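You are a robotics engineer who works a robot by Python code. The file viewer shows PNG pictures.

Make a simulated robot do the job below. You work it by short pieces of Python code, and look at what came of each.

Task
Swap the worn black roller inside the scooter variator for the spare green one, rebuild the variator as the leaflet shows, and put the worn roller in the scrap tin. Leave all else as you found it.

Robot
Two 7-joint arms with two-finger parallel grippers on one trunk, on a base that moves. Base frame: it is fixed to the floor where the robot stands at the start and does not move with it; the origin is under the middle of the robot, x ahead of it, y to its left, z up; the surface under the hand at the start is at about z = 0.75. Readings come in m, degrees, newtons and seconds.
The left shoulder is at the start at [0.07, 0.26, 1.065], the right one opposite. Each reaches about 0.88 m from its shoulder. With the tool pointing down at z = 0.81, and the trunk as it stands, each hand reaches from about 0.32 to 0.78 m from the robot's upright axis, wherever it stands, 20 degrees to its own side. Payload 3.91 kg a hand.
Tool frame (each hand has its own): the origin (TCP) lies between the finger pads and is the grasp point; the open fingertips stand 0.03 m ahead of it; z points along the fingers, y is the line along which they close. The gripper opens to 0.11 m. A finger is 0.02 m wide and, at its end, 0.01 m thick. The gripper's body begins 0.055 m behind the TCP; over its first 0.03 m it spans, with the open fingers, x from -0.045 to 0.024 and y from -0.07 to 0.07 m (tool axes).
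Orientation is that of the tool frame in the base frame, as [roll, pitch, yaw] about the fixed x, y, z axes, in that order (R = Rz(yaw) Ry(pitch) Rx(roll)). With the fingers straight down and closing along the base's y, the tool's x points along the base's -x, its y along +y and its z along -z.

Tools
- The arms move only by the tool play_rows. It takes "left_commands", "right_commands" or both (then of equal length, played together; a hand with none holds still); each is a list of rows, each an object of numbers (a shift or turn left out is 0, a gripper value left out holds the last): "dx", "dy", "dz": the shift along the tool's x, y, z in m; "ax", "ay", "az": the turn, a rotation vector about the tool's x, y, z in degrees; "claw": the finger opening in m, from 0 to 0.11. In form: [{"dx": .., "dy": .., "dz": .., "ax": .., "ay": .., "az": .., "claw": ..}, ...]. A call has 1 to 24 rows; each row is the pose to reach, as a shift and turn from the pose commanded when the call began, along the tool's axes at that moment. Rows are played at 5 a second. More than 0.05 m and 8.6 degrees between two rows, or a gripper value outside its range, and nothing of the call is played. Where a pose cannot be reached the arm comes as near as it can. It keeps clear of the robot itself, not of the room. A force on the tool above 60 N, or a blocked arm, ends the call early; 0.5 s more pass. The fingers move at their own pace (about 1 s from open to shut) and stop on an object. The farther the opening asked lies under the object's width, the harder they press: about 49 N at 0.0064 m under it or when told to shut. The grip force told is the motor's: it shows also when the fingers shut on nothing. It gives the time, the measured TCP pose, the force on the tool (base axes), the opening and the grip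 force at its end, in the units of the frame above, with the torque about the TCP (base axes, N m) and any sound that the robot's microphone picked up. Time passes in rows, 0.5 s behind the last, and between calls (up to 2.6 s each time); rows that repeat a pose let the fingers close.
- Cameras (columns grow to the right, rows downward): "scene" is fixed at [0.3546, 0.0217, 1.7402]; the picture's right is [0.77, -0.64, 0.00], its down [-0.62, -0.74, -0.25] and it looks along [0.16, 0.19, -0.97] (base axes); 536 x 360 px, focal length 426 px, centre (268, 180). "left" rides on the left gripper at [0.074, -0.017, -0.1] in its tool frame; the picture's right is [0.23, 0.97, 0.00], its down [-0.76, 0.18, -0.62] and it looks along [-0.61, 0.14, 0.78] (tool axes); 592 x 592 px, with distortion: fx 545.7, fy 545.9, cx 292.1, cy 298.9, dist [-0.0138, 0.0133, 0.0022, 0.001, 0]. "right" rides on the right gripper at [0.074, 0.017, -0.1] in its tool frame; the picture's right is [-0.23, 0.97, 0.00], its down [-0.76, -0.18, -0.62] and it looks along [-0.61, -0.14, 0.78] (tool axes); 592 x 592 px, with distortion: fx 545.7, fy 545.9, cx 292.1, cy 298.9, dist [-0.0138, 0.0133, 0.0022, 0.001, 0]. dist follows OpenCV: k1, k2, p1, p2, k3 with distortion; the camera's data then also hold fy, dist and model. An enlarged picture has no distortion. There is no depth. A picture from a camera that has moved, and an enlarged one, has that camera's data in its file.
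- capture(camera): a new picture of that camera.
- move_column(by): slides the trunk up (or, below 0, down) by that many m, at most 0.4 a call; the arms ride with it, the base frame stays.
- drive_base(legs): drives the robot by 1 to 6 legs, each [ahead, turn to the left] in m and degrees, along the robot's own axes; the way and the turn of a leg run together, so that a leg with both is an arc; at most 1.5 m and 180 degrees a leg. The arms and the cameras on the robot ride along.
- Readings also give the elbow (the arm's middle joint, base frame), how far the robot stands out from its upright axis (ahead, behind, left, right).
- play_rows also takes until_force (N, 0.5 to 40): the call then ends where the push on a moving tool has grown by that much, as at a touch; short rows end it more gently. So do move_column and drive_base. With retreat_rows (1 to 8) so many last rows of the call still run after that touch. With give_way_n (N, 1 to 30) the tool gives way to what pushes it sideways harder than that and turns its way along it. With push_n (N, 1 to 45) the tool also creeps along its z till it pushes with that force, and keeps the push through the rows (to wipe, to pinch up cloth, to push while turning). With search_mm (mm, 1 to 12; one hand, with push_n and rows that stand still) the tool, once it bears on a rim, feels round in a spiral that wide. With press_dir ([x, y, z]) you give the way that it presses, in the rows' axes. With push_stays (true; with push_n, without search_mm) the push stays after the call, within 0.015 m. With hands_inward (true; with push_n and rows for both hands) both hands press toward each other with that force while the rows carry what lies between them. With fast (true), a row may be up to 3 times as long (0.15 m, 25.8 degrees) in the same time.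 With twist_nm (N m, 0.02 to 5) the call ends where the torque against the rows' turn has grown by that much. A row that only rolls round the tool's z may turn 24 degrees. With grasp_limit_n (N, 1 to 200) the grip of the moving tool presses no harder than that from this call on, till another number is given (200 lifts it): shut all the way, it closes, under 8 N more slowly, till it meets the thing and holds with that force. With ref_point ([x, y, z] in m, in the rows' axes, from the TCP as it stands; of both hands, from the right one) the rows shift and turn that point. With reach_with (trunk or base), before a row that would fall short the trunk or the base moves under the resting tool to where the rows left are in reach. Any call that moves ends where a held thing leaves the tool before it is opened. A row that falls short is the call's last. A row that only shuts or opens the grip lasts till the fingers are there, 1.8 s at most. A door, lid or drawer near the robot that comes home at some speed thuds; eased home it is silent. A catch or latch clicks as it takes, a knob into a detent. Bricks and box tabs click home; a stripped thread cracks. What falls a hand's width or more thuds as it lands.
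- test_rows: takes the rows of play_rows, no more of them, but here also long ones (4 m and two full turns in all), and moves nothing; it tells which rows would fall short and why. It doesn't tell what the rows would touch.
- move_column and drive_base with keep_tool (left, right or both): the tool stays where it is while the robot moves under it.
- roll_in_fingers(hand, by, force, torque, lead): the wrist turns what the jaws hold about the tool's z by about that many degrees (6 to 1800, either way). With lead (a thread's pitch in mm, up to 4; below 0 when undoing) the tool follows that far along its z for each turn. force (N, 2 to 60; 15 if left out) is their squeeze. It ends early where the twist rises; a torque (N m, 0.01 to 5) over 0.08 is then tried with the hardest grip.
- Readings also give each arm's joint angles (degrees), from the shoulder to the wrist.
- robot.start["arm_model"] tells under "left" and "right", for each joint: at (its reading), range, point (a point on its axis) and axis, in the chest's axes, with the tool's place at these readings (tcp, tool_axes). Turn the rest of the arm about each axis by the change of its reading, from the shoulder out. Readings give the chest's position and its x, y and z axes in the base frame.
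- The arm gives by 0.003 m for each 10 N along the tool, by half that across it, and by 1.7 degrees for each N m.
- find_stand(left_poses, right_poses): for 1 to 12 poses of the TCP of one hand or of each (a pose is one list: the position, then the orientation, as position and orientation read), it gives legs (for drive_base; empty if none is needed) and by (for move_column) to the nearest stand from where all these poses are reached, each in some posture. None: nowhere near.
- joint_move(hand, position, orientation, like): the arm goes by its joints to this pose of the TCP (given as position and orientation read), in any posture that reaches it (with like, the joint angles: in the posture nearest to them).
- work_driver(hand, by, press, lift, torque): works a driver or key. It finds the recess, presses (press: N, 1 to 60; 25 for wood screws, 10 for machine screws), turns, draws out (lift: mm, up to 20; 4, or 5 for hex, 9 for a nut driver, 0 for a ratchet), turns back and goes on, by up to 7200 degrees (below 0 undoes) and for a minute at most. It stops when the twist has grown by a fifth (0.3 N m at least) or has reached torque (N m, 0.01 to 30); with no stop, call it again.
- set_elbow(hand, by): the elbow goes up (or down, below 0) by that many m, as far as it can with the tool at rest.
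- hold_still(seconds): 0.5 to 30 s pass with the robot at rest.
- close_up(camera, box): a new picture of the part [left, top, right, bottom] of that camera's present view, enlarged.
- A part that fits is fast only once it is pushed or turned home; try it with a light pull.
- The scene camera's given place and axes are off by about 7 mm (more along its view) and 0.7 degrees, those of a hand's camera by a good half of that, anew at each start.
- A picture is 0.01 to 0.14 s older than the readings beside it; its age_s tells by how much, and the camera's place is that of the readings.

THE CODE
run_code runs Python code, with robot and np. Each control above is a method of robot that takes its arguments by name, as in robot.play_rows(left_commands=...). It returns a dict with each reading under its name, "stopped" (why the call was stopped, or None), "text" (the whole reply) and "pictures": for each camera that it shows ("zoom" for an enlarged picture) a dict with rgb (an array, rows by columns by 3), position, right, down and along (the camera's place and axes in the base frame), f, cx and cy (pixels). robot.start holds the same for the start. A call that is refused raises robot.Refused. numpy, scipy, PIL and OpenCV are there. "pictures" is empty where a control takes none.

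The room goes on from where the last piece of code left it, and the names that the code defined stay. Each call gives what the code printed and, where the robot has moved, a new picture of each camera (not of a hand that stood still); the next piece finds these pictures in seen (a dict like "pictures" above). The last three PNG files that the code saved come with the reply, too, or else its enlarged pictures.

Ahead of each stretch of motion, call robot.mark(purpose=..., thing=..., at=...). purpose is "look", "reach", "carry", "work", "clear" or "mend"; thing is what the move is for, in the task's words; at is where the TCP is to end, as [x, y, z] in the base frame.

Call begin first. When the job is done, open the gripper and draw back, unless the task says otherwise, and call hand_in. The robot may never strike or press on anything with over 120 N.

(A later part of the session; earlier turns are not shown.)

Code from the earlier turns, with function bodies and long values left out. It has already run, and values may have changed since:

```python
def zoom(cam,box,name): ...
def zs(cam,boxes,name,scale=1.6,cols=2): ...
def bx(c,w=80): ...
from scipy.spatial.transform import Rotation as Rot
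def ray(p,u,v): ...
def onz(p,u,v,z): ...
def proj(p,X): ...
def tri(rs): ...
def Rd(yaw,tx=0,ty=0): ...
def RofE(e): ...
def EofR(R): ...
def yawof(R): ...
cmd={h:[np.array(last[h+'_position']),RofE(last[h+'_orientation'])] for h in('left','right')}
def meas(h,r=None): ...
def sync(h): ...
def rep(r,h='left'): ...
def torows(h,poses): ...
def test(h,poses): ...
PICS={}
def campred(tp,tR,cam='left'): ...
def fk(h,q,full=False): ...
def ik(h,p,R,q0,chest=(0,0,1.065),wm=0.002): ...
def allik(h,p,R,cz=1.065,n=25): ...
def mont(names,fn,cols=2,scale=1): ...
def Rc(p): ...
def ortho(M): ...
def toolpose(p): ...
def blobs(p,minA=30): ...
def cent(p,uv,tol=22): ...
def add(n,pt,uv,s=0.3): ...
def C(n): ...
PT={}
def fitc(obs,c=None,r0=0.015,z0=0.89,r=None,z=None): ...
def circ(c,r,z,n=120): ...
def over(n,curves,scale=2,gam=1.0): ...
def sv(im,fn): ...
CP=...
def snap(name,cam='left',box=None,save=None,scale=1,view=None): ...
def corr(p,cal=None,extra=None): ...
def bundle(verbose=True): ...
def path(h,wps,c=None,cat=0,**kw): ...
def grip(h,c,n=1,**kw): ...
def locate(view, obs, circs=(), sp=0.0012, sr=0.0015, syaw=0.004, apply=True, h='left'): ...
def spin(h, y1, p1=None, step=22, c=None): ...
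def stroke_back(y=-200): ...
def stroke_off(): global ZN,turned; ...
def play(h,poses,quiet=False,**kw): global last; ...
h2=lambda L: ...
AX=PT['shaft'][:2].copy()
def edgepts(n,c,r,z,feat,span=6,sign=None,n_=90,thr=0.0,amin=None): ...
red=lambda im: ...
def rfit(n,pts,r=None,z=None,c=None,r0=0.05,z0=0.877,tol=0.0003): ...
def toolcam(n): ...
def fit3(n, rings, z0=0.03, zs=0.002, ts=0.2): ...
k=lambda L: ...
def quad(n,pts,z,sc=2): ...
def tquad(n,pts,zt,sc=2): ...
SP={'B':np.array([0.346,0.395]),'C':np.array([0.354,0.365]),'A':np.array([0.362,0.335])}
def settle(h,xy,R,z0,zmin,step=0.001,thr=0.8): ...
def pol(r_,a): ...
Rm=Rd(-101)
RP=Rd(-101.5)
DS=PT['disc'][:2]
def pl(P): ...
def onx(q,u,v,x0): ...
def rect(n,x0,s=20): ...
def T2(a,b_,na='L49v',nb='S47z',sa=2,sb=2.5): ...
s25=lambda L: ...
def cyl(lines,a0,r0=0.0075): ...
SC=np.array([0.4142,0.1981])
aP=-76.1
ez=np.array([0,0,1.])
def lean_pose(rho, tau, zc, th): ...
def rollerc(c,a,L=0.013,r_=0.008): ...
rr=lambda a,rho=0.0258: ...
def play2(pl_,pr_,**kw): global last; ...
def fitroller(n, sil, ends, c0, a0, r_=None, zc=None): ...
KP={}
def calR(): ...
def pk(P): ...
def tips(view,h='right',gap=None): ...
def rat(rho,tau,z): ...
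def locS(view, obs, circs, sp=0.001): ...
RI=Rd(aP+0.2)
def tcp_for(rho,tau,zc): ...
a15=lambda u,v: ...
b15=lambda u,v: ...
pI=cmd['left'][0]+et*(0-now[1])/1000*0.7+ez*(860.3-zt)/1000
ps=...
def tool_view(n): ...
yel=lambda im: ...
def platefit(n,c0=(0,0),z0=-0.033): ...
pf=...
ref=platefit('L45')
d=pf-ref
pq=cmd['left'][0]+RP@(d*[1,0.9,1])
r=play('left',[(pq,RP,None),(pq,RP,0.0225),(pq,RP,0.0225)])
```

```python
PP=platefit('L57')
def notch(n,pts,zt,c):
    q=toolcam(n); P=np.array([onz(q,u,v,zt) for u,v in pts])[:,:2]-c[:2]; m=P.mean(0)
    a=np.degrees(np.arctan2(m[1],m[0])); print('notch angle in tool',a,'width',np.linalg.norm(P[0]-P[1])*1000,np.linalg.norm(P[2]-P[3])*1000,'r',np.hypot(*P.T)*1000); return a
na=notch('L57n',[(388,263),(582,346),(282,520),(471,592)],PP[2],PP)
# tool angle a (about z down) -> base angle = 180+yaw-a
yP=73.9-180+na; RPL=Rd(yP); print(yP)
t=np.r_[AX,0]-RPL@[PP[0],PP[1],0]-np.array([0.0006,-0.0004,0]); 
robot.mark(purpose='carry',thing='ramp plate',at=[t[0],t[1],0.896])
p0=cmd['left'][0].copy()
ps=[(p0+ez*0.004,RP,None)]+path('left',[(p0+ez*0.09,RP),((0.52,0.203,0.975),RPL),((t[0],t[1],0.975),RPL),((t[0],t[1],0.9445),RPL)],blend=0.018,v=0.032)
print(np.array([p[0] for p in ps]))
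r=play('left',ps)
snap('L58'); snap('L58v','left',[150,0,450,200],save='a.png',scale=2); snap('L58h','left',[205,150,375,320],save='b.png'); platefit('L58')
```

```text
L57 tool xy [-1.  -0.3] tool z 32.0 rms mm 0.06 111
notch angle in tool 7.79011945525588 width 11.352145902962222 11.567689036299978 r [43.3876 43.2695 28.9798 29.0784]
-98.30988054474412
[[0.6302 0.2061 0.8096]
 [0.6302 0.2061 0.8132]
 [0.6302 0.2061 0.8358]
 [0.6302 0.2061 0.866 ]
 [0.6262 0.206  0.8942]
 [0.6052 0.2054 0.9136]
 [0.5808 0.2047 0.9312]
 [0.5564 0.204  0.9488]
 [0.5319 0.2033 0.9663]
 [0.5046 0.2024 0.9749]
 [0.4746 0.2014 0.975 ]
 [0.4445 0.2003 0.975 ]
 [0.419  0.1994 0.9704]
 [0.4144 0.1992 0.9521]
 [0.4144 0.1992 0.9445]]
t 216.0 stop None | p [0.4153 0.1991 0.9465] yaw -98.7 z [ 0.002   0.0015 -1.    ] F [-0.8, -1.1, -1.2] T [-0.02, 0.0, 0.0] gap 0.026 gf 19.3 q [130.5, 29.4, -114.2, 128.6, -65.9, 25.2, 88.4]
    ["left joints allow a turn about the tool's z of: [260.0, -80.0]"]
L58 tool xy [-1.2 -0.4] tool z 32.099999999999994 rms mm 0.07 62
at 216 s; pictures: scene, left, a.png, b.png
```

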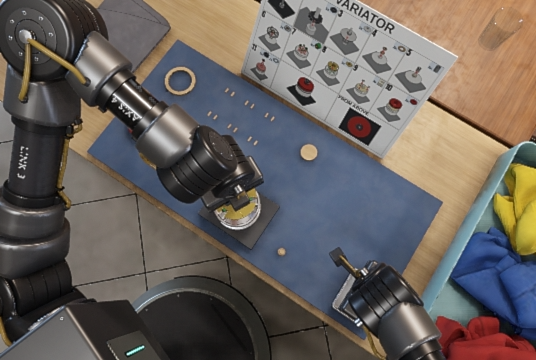

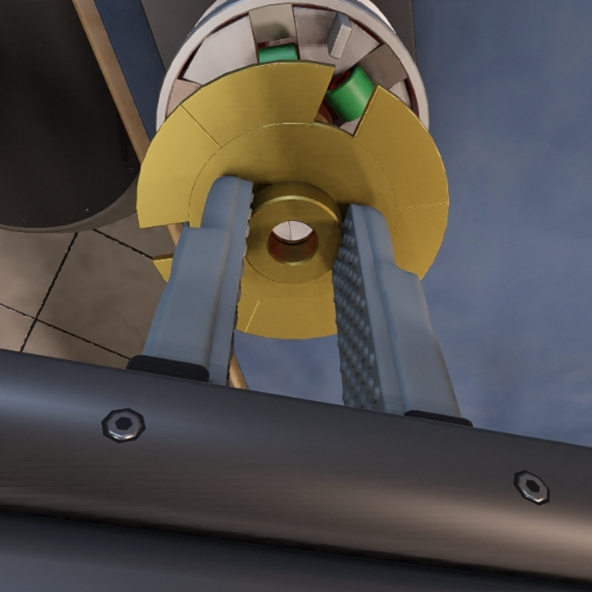

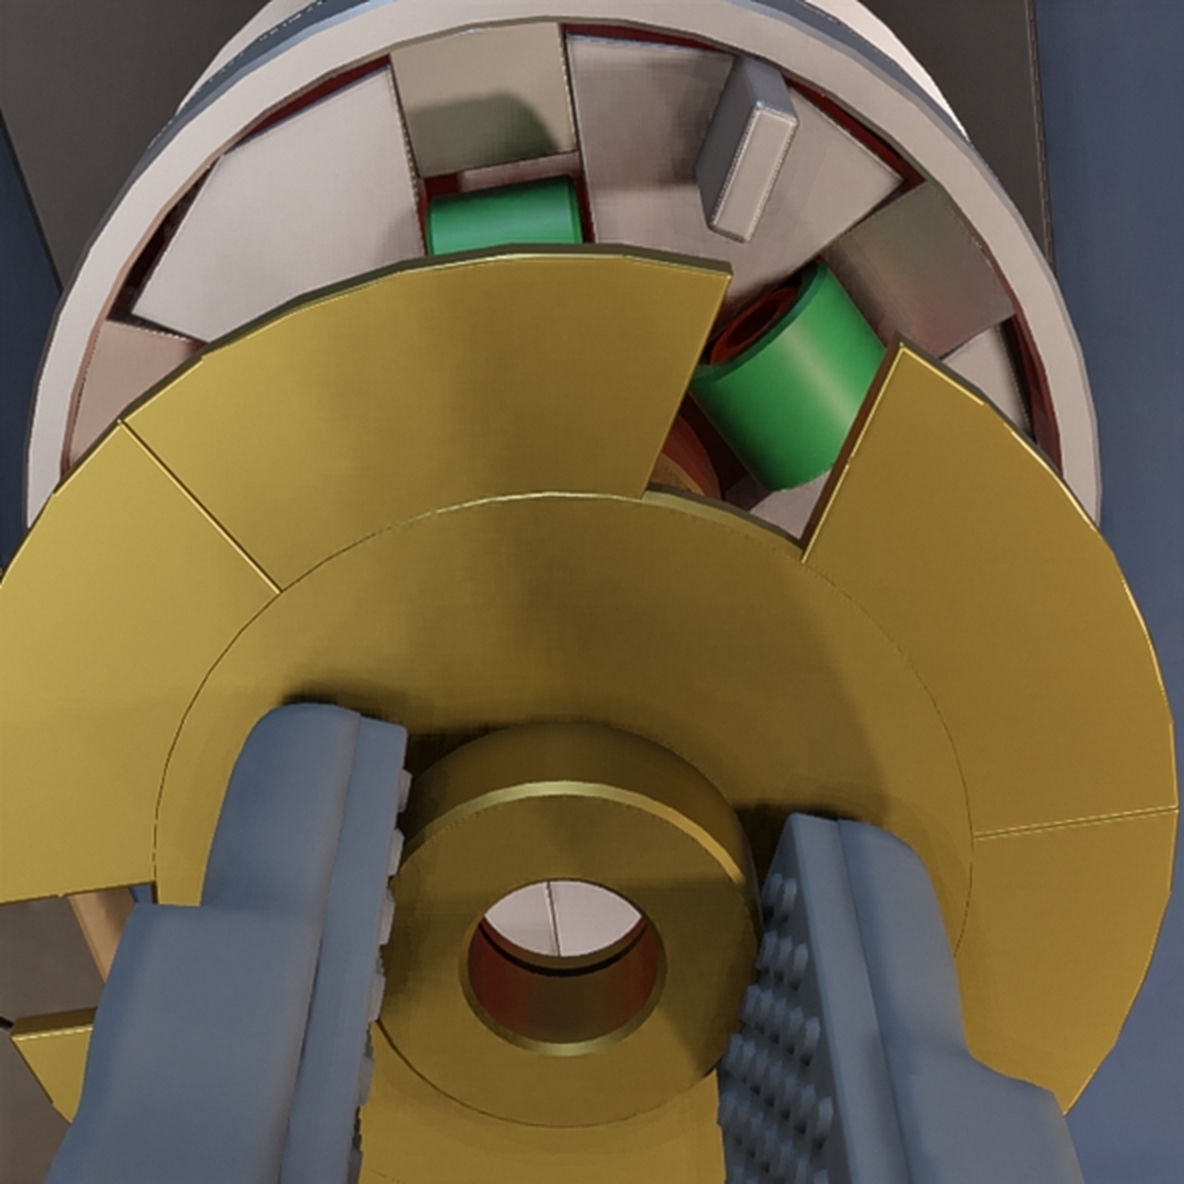

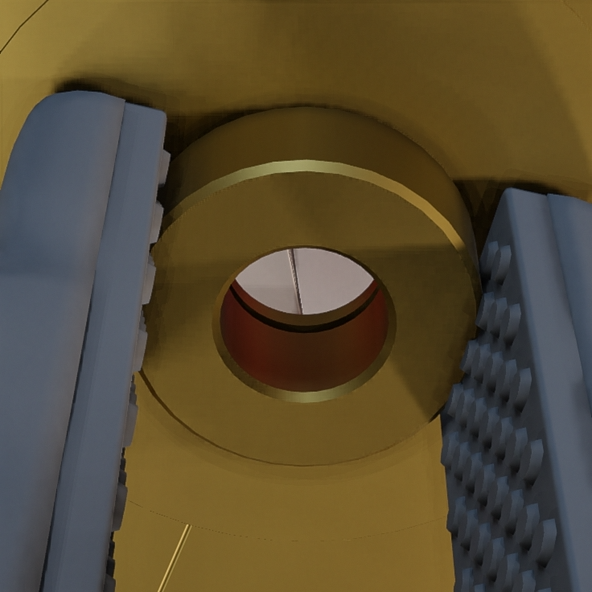

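```python
def sp_(r_,a,z): return np.r_[SC+r_*np.array([np.cos(np.radians(a)),np.sin(np.radians(a))]),z]
for k_ in('w2','w3','w4','w5','w6','w7','pin','pif','pof','pc1','pc2'):
    d=KP[k_][:2]-SC; print(k_,round(np.hypot(*d)*1000,1),round((np.degrees(np.arctan2(d[1],d[0]))-aP+30)%60-30,1),KP[k_][2].round(4))
def post(a,rr,s_): 
    e1=np.array([np.cos(np.radians(a)),np.sin(np.radians(a)),0]); return np.r_[SC,0.871]+e1*rr+np.cross(ez,e1)*s_*0.0016
prior=np.zeros(6); H=lambda u,v:(u/2,v/2)
obs=[('L58v',sp_(0.0439,aP+180-9.75,0.851),H(566,38),1),('L58v',sp_(0.0439,aP+180+9.75,0.851),H(388,68),1),('L58v',sp_(0.0439,aP+120+9.75,0.851),H(902,180),1),('L58v',sp_(0.0439,aP+240-9.75,0.851),H(130,314),1),
 ('L58v',post(aP+150,0.0453,1),H(756,99),1),('L58v',post(aP+150,0.0453,-1),H(799,117),1),('L58v',post(aP+150,0.036,1),H(708,226),1),('L58v',post(aP+150,0.036,-1),H(752,245),1)]
x=locate('L58',[o[:3] for o in obs],sp=0.0012,sr=0.0015,syaw=0.004,apply=False)
PP=platefit('L58'); tp=CP['L58'][0]+x[:3]; tR=Rot.from_rotvec(x[3:]).as_matrix()@RPL
pc_=tp+tR@PP; print('plate centre - shaft',(pc_[:2]-AX)*1000,pc_[2])
na=notch('L58v',h2([(731,274),(901,345),(641,497),(803,562)]),PP[2],PP); print('notch base angle',180+yawof(tR)-na)
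```

```text
w2 44.3 -9.7 0.8509
w3 44.0 -9.8 0.8512
w4 44.3 10.0 0.851
w5 44.0 10.0 0.851
w6 44.1 -9.2 0.851
w7 44.5 -9.7 0.851
pin 36.2 27.7 0.8711
pif 36.1 -27.3 0.871
pof 45.1 -27.3 0.871
pc1 36.6 27.2 0.871
pc2 45.8 -27.7 0.871
locate L58 [ 0.28 -1.16 -1.69  0.79 -0.87 -8.24] sd [0.14 0.14 0.41 1.41 1.42 1.87] cost 16.3 -> [0.4147 0.198  0.9428]
L58 tool xy [-1.2 -0.4] tool z 32.099999999999994 rms mm 0.07 62
plate centre - shaft [-0.4318 -0.9142] 0.9107095580605774
notch angle in tool 7.879373140614719 width 11.377154848308635 11.475756350952832 r [43.6242 43.6056 29.2934 29.2296]
notch base angle 73.33850948009483
at 216 s; pictures: none, as the robot has not moved
```

```python
t=cmd['left'][0][:2]+[0.0003,0.0006]; RPL=Rd(yP+0.4)
r=play('left',[((t[0],t[1],z),RPL,None) for z in (0.943,0.939,0.935,0.931,0.927,0.9245,0.9245,0.9245)]); print(r['left_mean force'])
snap('L59'); snap('L59v','left',[150,0,450,200],save='a.png',scale=2); snap('L59h','left',[205,150,375,320],save='b.png',scale=2); platefit('L59')
```

```text
t 217.7 stop None | p [0.4167 0.2012 0.9235] yaw -98.2 z [ 0.0037  0.0012 -1.    ] F [0.5, -1.2, -0.8] T [0.01, 0.02, 0.0] gap 0.026 gf 19.5 q [127.6, 29.3, -115.0, 129.5, -65.5, 21.6, 89.5]
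    ["left joints allow a turn about the tool's z of: [260.0, -80.0]"]
[0.07, 0.4, -0.98]
L59 tool xy [-1.2 -0.3] tool z 32.2 rms mm 0.05 55
at 218 s; pictures: scene, left, a.png, b.png
```

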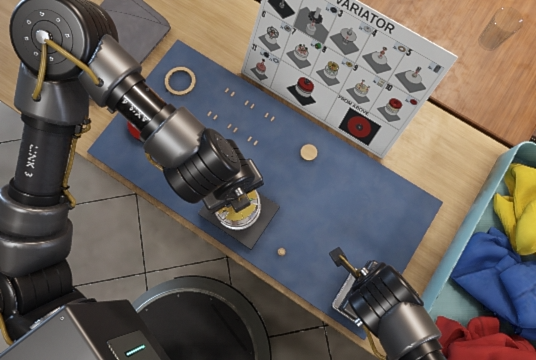

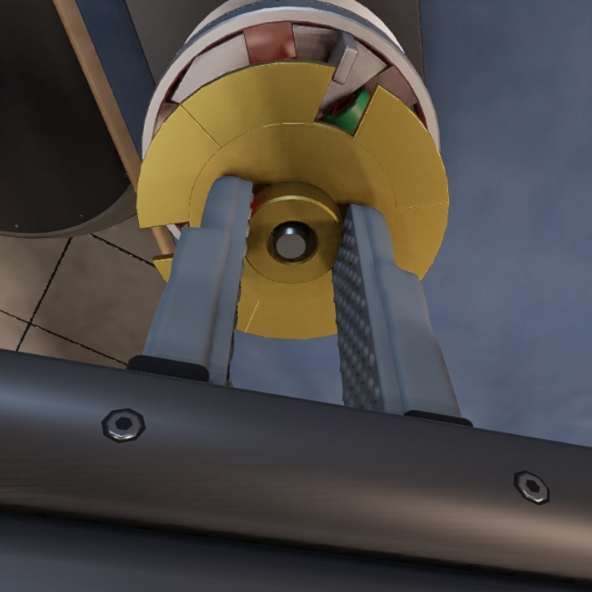

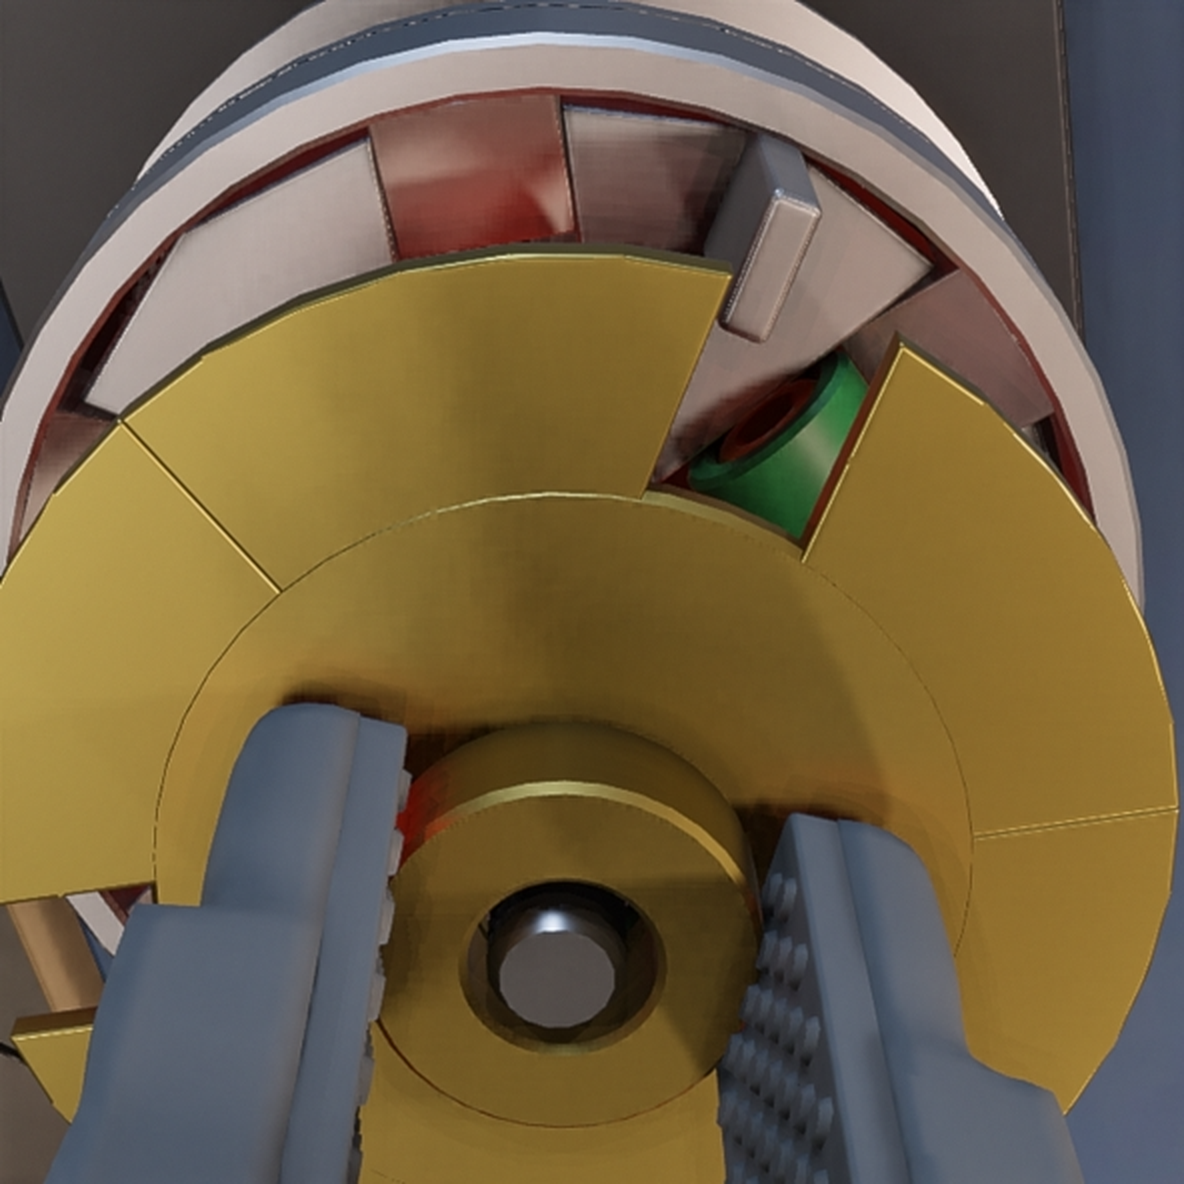

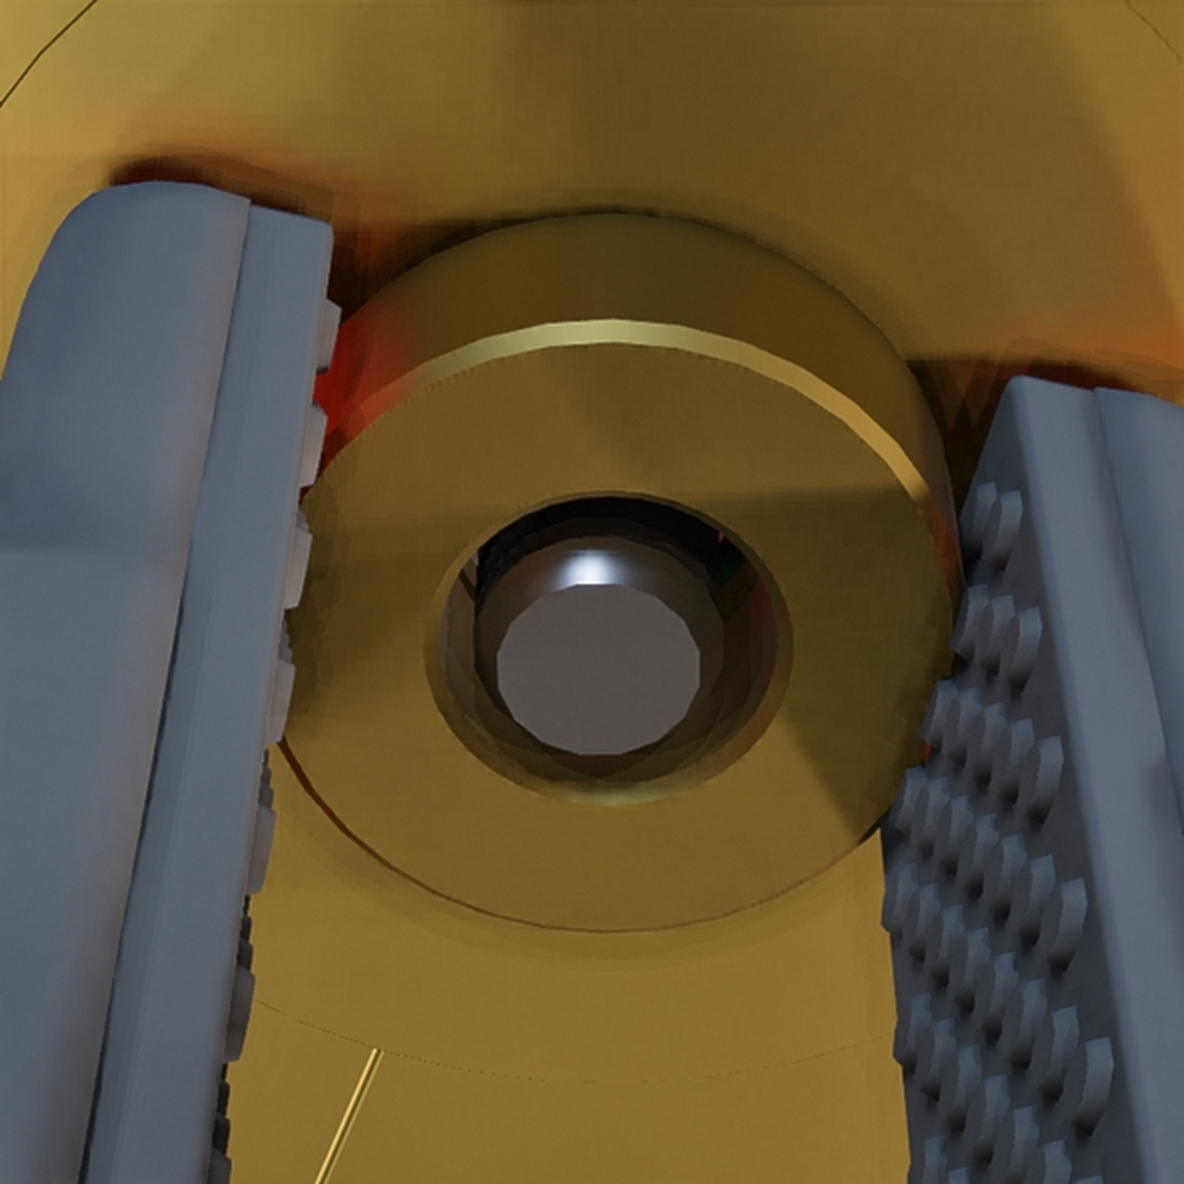

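```python
obs=[('L59v',sp_(0.0442,aP+180-9.75,0.851),H(564,104)),('L59v',sp_(0.0442,aP+180+9.75,0.851),H(368,139)),('L59v',sp_(0.0442,aP+120+9.75,0.851),H(934,267)),('L59v',sp_(0.0442,aP+240-9.75,0.851),H(84,402)),
 ('L59v',post(aP+150,0.0455,1),H(774,189)),('L59v',post(aP+150,0.0455,-1),H(823,210)),('L59v',post(aP+150,0.0362,1),H(718,326)),('L59v',post(aP+150,0.0362,-1),H(767,346)),('L59h',PT['shaft'],H(599,669))]
x=locate('L59',obs,sp=0.0012,sr=0.0015,syaw=0.005,apply=False)
PP=platefit('L59'); tp=CP['L59'][0]+x[:3]; tR=Rot.from_rotvec(x[3:]).as_matrix()@RPL
pc_=tp+tR@PP; e=pc_[:2]-AX; print('plate centre - shaft',e*1000,pc_[2],'notch',180+yawof(tR)-na)
t=cmd['left'][0][:2]-e*0.9
r=play('left',[((t[0],t[1],z),RPL,None) for z in (0.924,0.922,0.920,0.918,0.916,0.916,0.916)]); print(r['left_mean force'])
if r['left_mean force'][2]<1.5:
    r=play('left',[((t[0],t[1],z),RPL,None) for z in (0.913,0.908,0.903,0.900,0.899,0.899,0.899)]); print(r['left_mean force'])
snap('L60'); snap('L60v','left',[150,0,450,200],save='a.png',scale=2)
```

```text
locate L59 [ 0.44 -0.04 -1.52  0.71 -0.37 -4.83] sd [0.09 0.12 0.25 1.38 1.29 1.65] cost 24.8 -> [0.4152 0.1998 0.923 ]
L59 tool xy [-1.2 -0.3] tool z 32.2 rms mm 0.05 55
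plate centre - shaft [0.1258 0.784 ] 0.8907807191441262 notch 73.93428011854257
t 219.2 stop None | p [0.4149 0.1998 0.9151] yaw -98.1 z [ 0.0037  0.0012 -1.    ] F [-0.7, 1.4, -0.7] T [0.03, -0.03, -0.01] gap 0.026 gf 19.4 q [127.1, 28.7, -116.1, 129.7, -64.4, 20.2, 90.0]
    ["left joints allow a turn about the tool's z of: [260.0, -80.0]"]
[0.35, 1.23, -1.36]
t 220.7 stop None | p [0.415  0.1993 0.8978] yaw -98.2 z [ 0.0037  0.0012 -1.    ] F [-0.5, 0.0, -1.3] T [-0.02, 0.04, 0.01] gap 0.026 gf 19.5 q [124.7, 28.6, -116.8, 129.9, -64.0, 17.4, 90.0]
    ["left joints allow a turn about the tool's z of: [260.0, -80.0]"]
[-0.02, 0.46, -0.61]
at 221 s; pictures: scene, left, a.png
```

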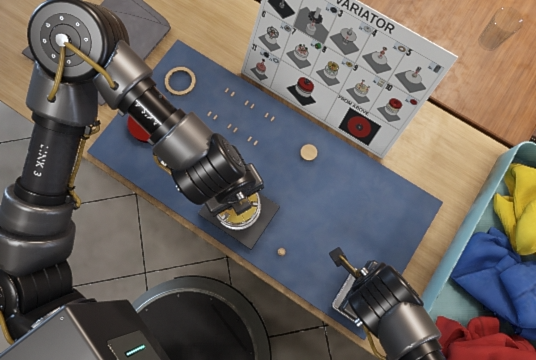

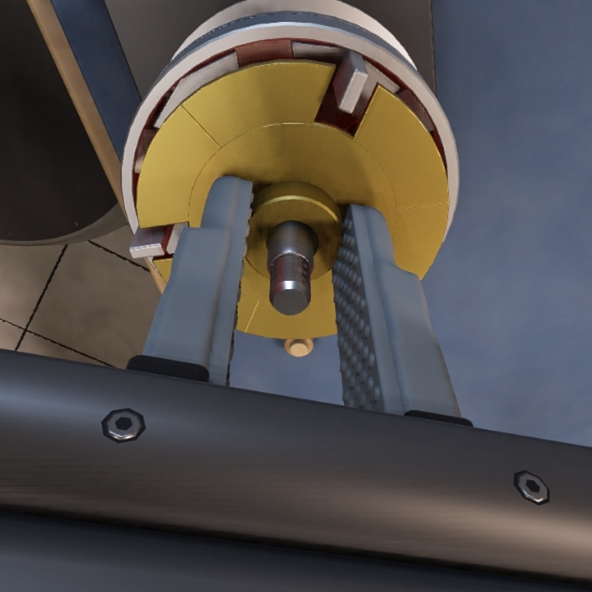

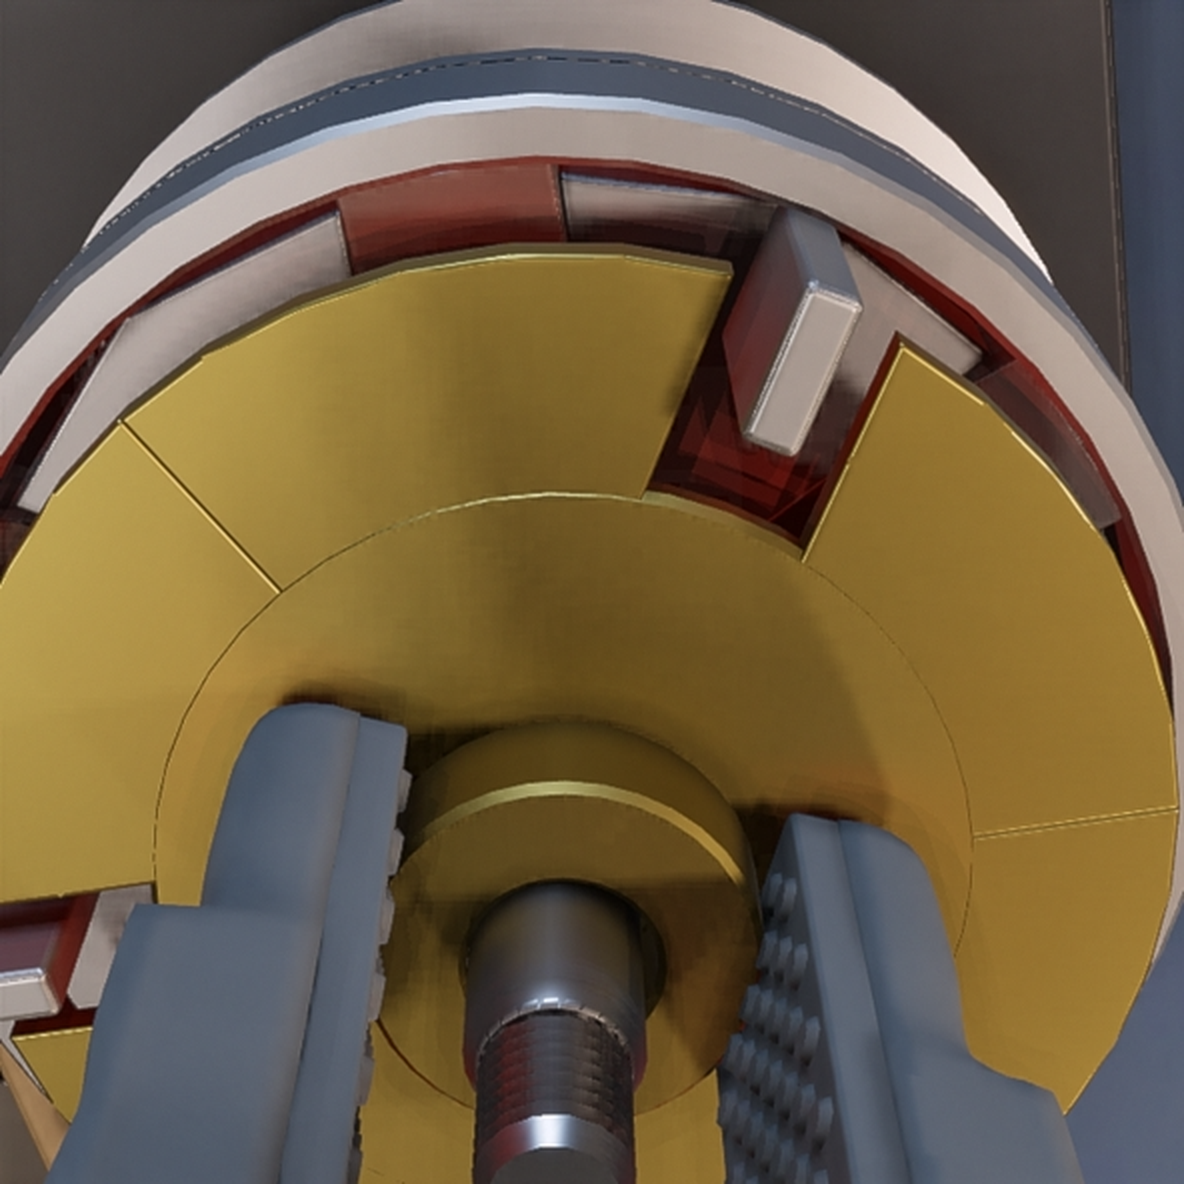

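```python
obs=[('L60v',sp_(0.0442,aP+180-9.75,0.851),H(561,173)),('L60v',sp_(0.0442,aP+180+9.75,0.851),H(337,212)),
 ('L60v',post(aP+150,0.0455,1),H(808,283)),('L60v',post(aP+150,0.0455,-1),H(864,307)),('L60v',post(aP+150,0.0362,1),H(740,436)),('L60v',post(aP+150,0.0362,-1),H(797,459))]
snap('L60s','left',[240,240,340,340]); obs.append(('L60s',PT['shaft'],cent(PICS['L60s'],(296,355),14)[0])); print(obs[-1],proj(C('L60s'),PT['shaft']))
x=locate('L60',obs,sp=0.0012,sr=0.0015,syaw=0.005,apply=False)
tp=CP['L60'][0]+x[:3]; tR=Rot.from_rotvec(x[3:]).as_matrix()@RPL; pc_=tp+tR@PP; print('plate',(pc_[:2]-AX)*1000,(pc_[:2]-SC)*1000,pc_[2])
e1=np.array([np.cos(np.radians(aP+150)),np.sin(np.radians(aP+150))]); e2=np.array([-e1[1],e1[0]])
print('notch corners, tangential mm',[round((onz(C('L60v'),u,v,pc_[2])[:2]-SC)@e2*1000,2) for u,v in h2([(731,274),(901,345),(641,497),(803,562)])])
print('post corners',[round((onz(C('L60v'),u,v,0.871)[:2]-SC)@e2*1000,2) for u,v in h2([(808,283),(864,307),(740,436),(797,459)])])
```

```text
('L60s', array([0.4146, 0.1979, 0.9019]), array([297.4613, 366.4311])) [[315.5979 355.0208]]
locate L60 [ 0.81 -0.09 -1.19 -0.86 -1.58 -1.02] sd [0.07 0.09 0.22 1.44 1.38 2.06] cost 27.0 -> [0.4154 0.199  0.8978]
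plate [ 0.4283 -0.0273] [ 0.827  -0.2724] 0.8656141122239472
notch corners, tangential mm [np.float64(5.22), np.float64(-6.17), np.float64(4.96), np.float64(-6.53)]
post corners [np.float64(1.77), np.float64(-1.84), np.float64(1.77), np.float64(-2.03)]
at 221 s; pictures: 381_zoom.png
```

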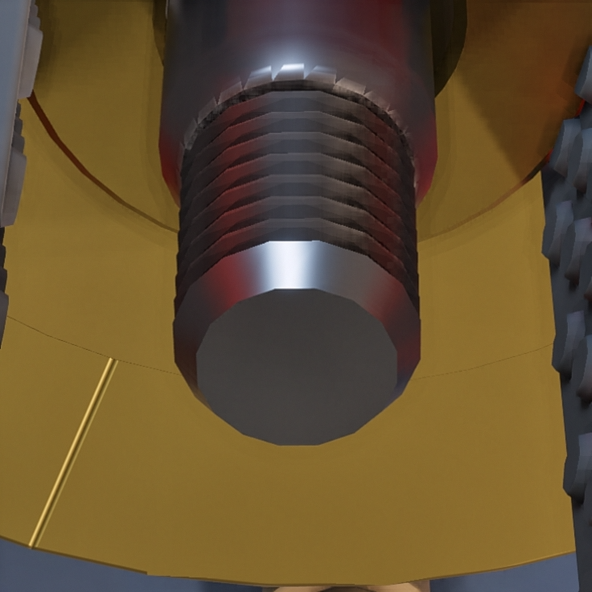

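```python
t=cmd['left'][0][:2]+[-0.0007,0.0002]
z,f=settle('left',t,RPL,0.8974,0.8945,step=0.001,thr=0.6)
robot.mark(purpose='clear',thing='ramp plate',at=[t[0],t[1],0.95])
r=play('left',[((t[0],t[1],z+0.0003),RPL,0.036)])
snap('L61'); snap('L61v','left',[150,0,450,200],save='a.png',scale=2); snap('L61s','left',[240,240,340,340]); pf=platefit('L61')
```

```text
z 0.8974 [0.07, 0.85, -1.37]
  z 0.8964 [0.88, 2.43, 3.57]
t 223.3 stop None | p [0.4153 0.1996 0.8958] yaw -98.2 z [ 0.0017 -0.0002 -1.    ] F [-0.1, -0.3, 0.1] T [-0.01, 0.0, -0.02] gap 0.0354 gf 0.1 q [124.4, 28.6, -116.8, 130.1, -64.0, 17.0, 90.1]
    ["left joints allow a turn about the tool's z of: [260.0, -80.0]"]
L61 tool xy [-0.9  0.2] tool z 30.3 rms mm 0.11 25
at 223 s; pictures: scene, left, a.png
```

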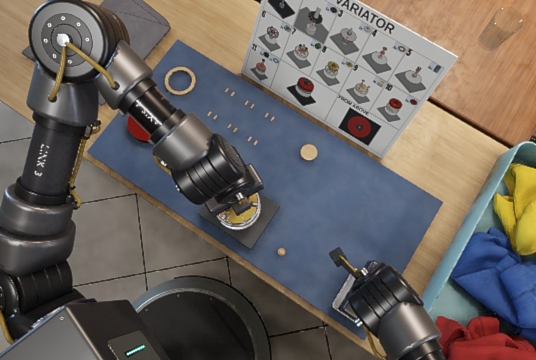

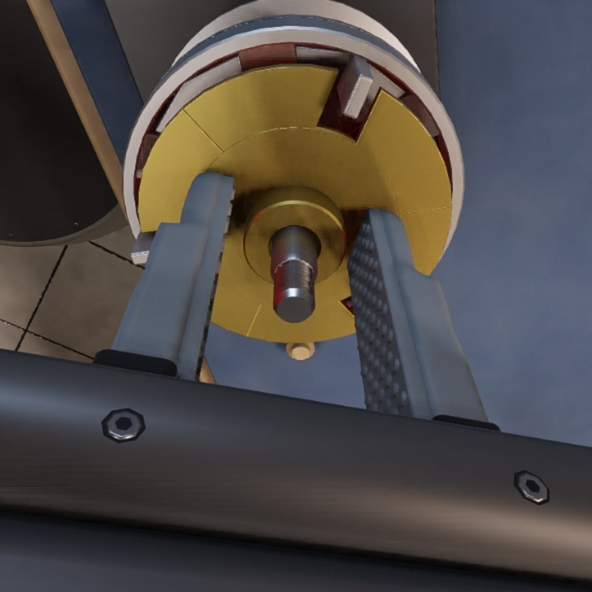

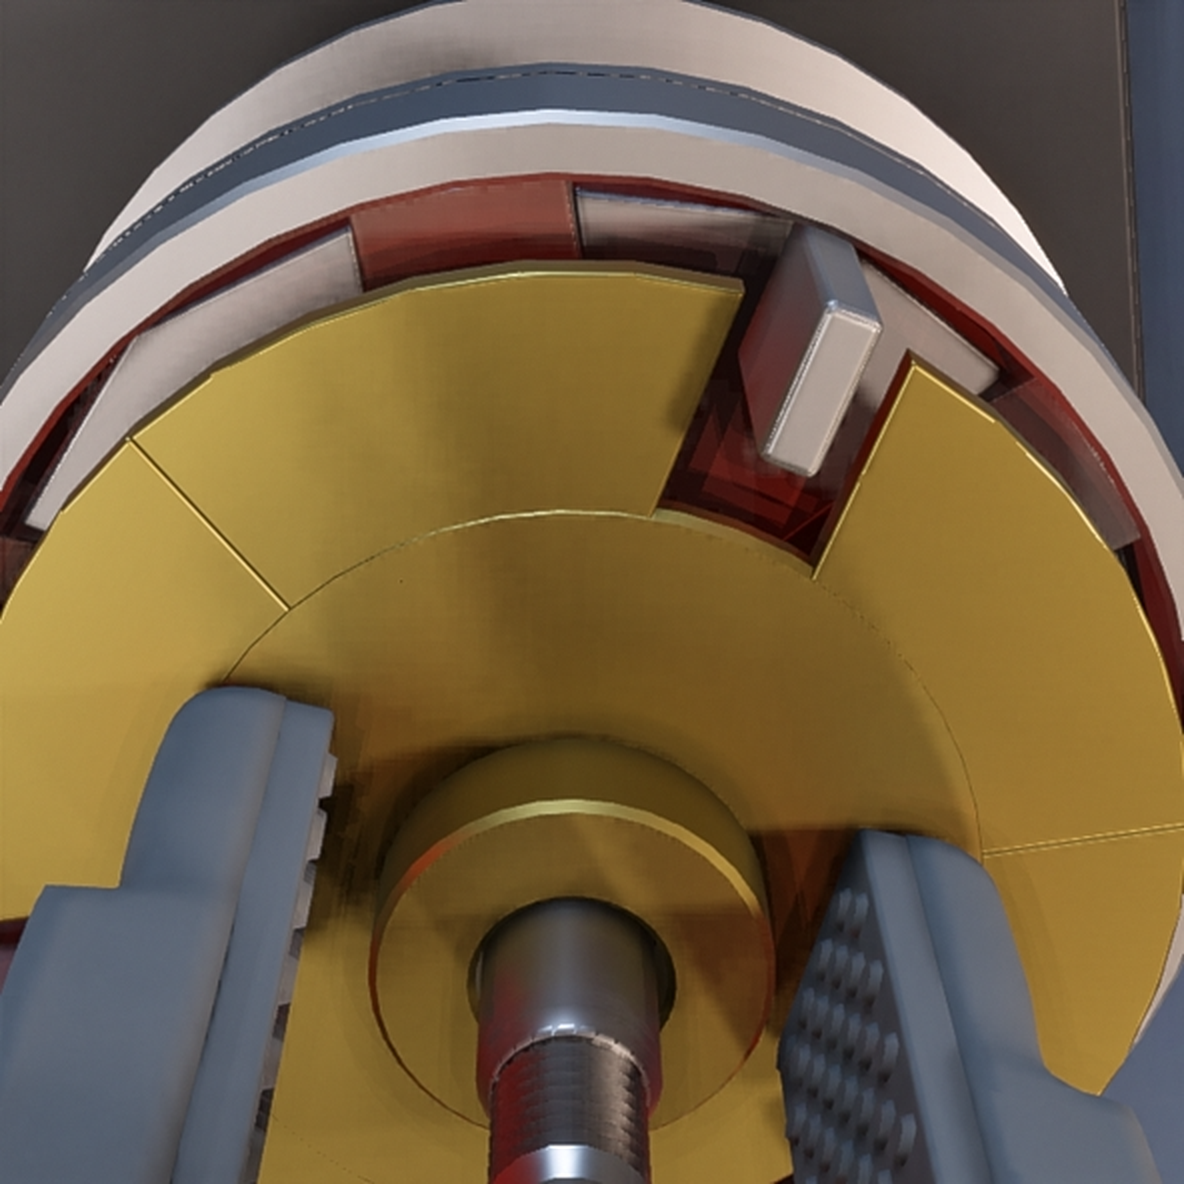

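```python
obs=[('L61v',sp_(0.0442,aP+180-9.75,0.851),H(575,189)),('L61v',sp_(0.0442,aP+180+9.75,0.851),H(348,226)),
 ('L61v',post(aP+150,0.0455,1),H(828,302)),('L61v',post(aP+150,0.0455,-1),H(884,326)),('L61v',post(aP+150,0.0362,1),H(759,456)),('L61v',post(aP+150,0.0362,-1),H(816,479)),('L61s',PT['shaft'],cent(PICS['L61s'],(320,390),14)[0])]
x=locate('L61',obs,sp=0.0012,sr=0.0015,syaw=0.005,apply=False)
print('hub top',fitc({'L61v':h2([(570,813),(378,970),(768,960),(440,862),(705,862),(410,1075),(740,1068)])},r=0.0134,z0=0.875))
print('plate',fitc({'L61v':h2([(741,292),(914,362),(130,438),(545,272),(1182,800)])},r=0.0439,z0=0.864))
s_=SP['A']; robot.mark(purpose='reach',thing='slide guide',at=[s_[0],s_[1],0.796])
p0=cmd['left'][0].copy()
ps=path('left',[(p0+ez*0.06,RPL),((0.383,0.28,0.955),Rm),((s_[0],s_[1],0.885),Rm),((s_[0],s_[1],0.7962),Rm)],blend=0.02,c=0.027,cat=0.4)
r=play('left',ps)
snap('L62'); snap('L62g','left',[225,150,365,290],save='a.png',scale=2); snap('S62z','scene',bx((236,203),80),save='b.png',scale=2.5)
```

```text
locate L61 [ 0.56 -0.02 -1.27 -0.95 -2.   -0.26] sd [0.07 0.09 0.21 1.44 1.38 2.05] cost 28.2 -> [0.4145 0.1993 0.8954]
hub top (array([0.415 , 0.1968]), 0.0134, 0.8744, 'rms mm 0.11')
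plate (array([0.415 , 0.1966]), 0.0439, 0.8624, 'rms mm 0.03')
t 226.2 stop None | p [0.3644 0.3356 0.7967] yaw -101.5 z [-0.0014  0.0021 -1.    ] F [-0.8, 0.0, -0.2] T [0.01, 0.02, 0.02] gap 0.0267 gf 0.1 q [115.3, 51.7, -127.8, 138.4, -67.1, -2.2, 69.7]
    ["left joints allow a turn about the tool's z of: [240.0, -100.0]"]
at 226 s; pictures: scene, left, a.png, b.png
```

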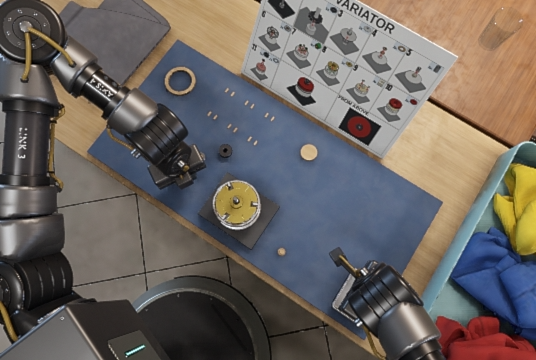

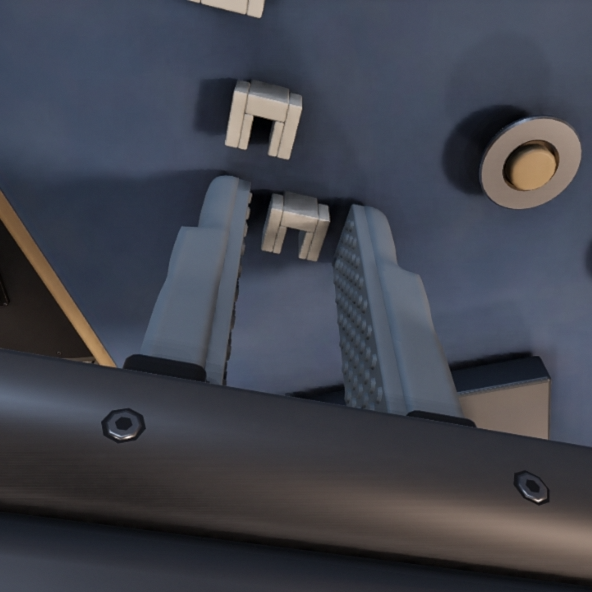

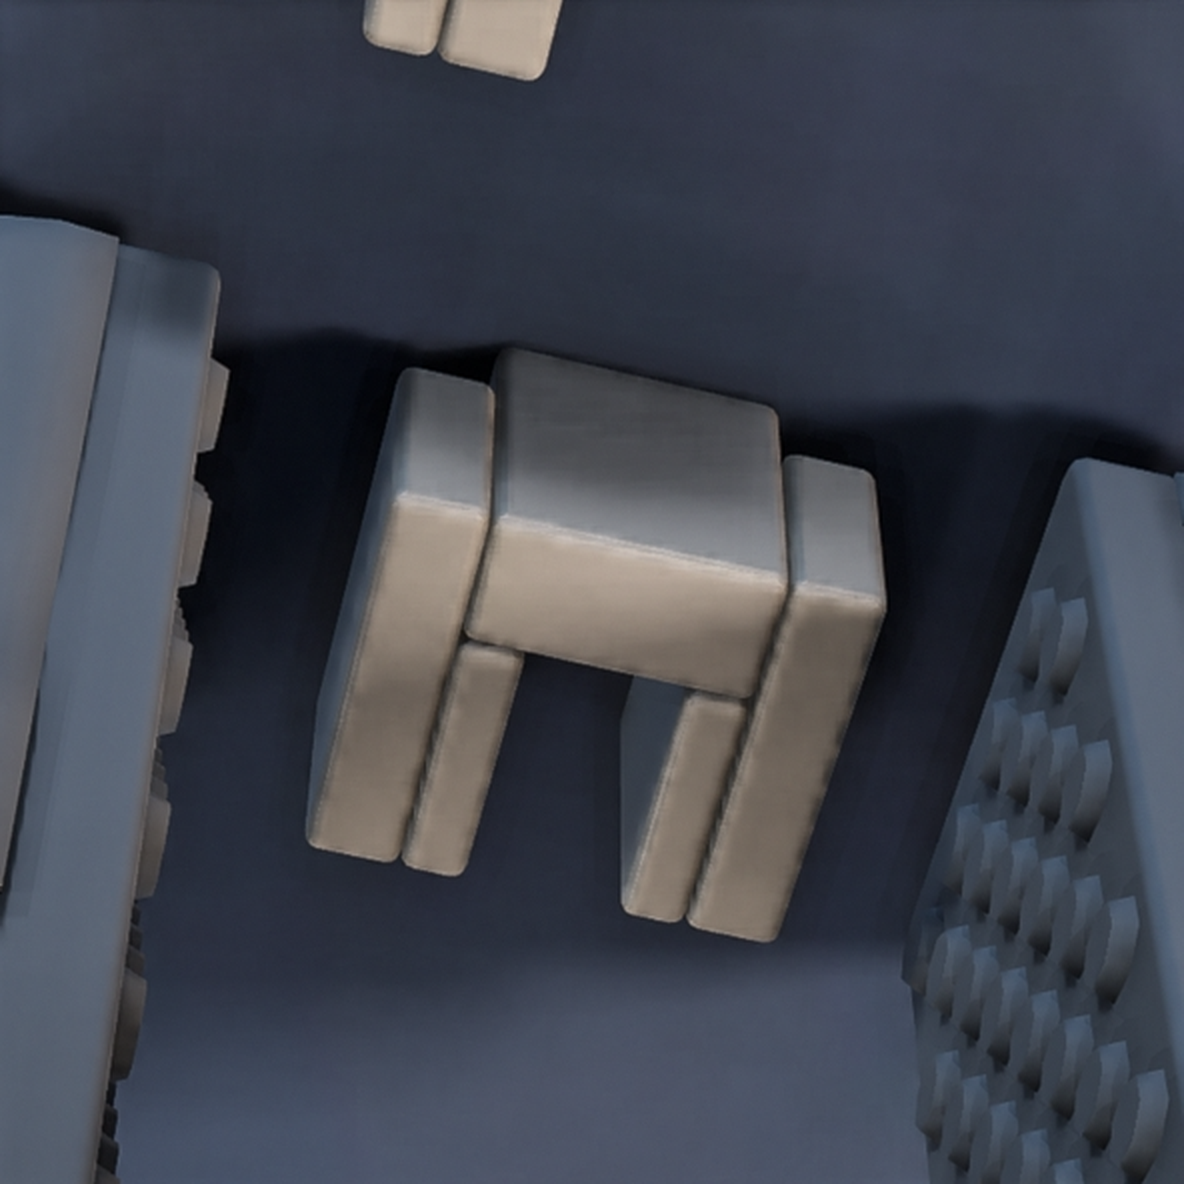

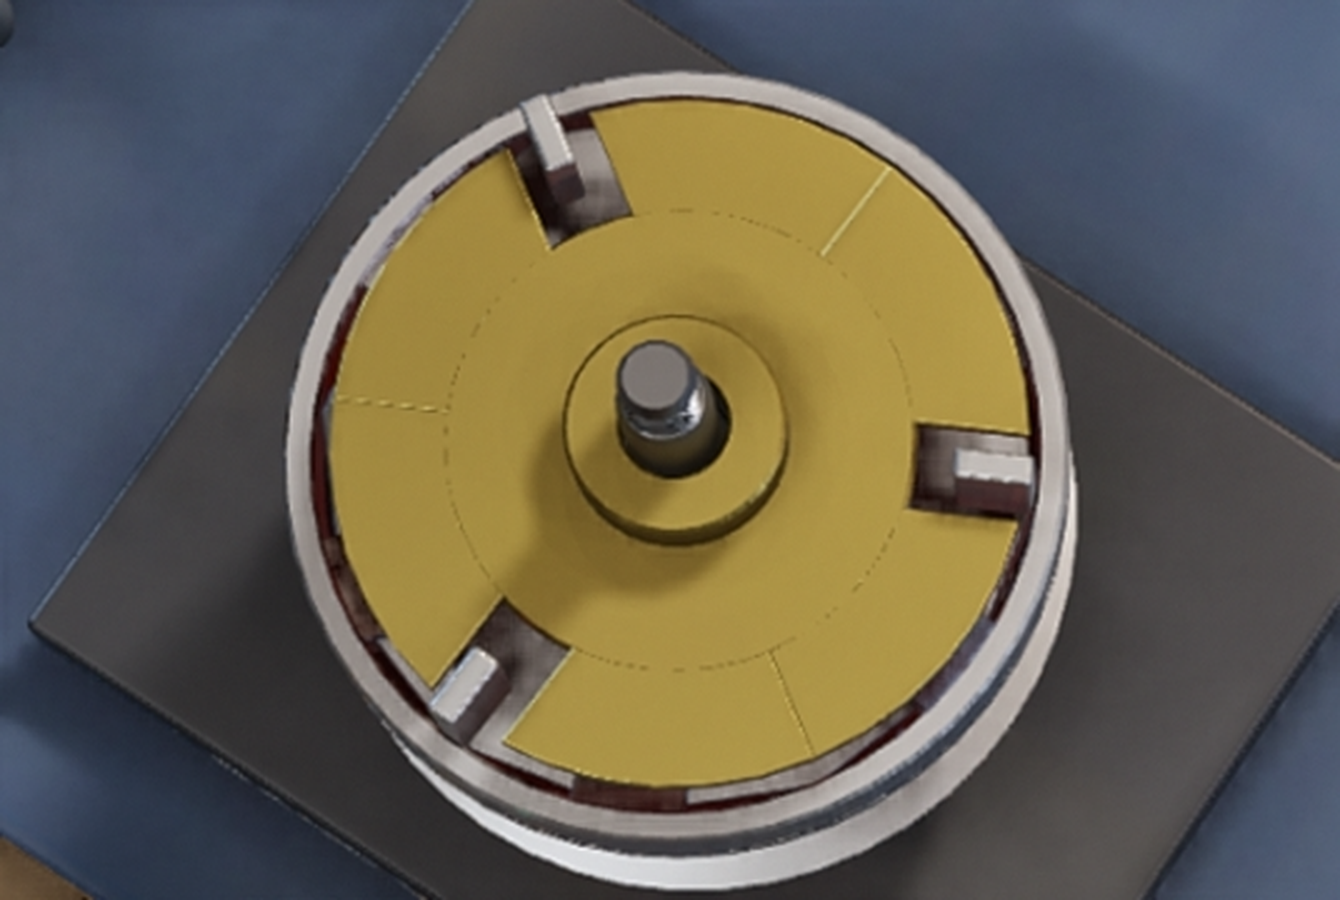

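```python
q=C('S62z'); NT={}
for nm,a0,nc,pc in [('B',73.9,[(510,150),(590,112),(552,250),(633,215)],[(520,103),(548,94),(575,160),(548,170)]),('A',-46.1,[(1030,436),(1018,520),(919,424),(910,508)],[(955,449),(1033,455),(1031,481),(954,475)]),('C',193.9,[(432,688),(505,743),(502,596),(571,650)],[(474,647),(497,662),(452,724),(430,708)])]:
    e1=np.array([np.cos(np.radians(a0)),np.sin(np.radians(a0))]); e2=np.array([-e1[1],e1[0]])
    N=np.array([onz(q,u/2.5,v/2.5,0.8642)[:2]-SC for u,v in nc])*1000; P=np.array([onz(q,u/2.5,v/2.5,0.871)[:2]-SC for u,v in pc])*1000
    print(nm,'notch t',(N@e2).round(1),'mid %.2f'%(N@e2).mean(),'r',(N@e1).round(1),'| post t mid %.2f'%(P@e2).mean(),'r',(P@e1).round(1))
c=tquad('L62g',[(395,497),(887,606),(776,945),(305,843)],0.0247)
pg=cmd['left'][0]+Rm@[c[0]*0.5,c[1]*0.8,0]; Rg=Rd(-101.6)
r=play('left',[(pg,Rg,0.0133)]*3); print(r['left_mean force'])
snap('L63'); snap('L63g','left',[225,150,365,290],save='a.png',scale=2); snap('L63w','left',[470,105,590,225])
```

```text
B notch t [ 5.1 -6.   5.  -6.1] mid -0.49 r [42.5 43.1 28.3 28.6] | post t mid -0.07 r [45.9 45.6 36.3 36.4]
A notch t [ 5.9 -4.9  5.7 -5.1] mid 0.39 r [44.4 44.3 30.4 30.8] | post t mid 0.34 r [35.7 45.5 45.6 36. ]
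C notch t [-4.2  7.3 -4.5  6.6] mid 1.30 r [42.9 42.8 28.5 28.7] | post t mid -0.09 r [36.2 35.9 45.3 45.4]
L62g zt 0.0247 c mm [-0.57  0.42] len 13.24 wid 16.03 ang 0.6 0.7
t 226.8 stop None | p [0.3647 0.3345 0.7953] yaw -102.1 z [-0.001   0.0038 -1.    ] F [0.2, 0.7, 0.2] T [0.0, -0.01, -0.01] gap 0.0153 gf 12.9 q [115.2, 51.6, -127.7, 138.5, -67.1, -2.3, 69.2]
    ["left joints allow a turn about the tool's z of: [240.0, -100.0]"]
[-0.18, 0.04, 0.3]
at 227 s; pictures: scene, left, a.png
```

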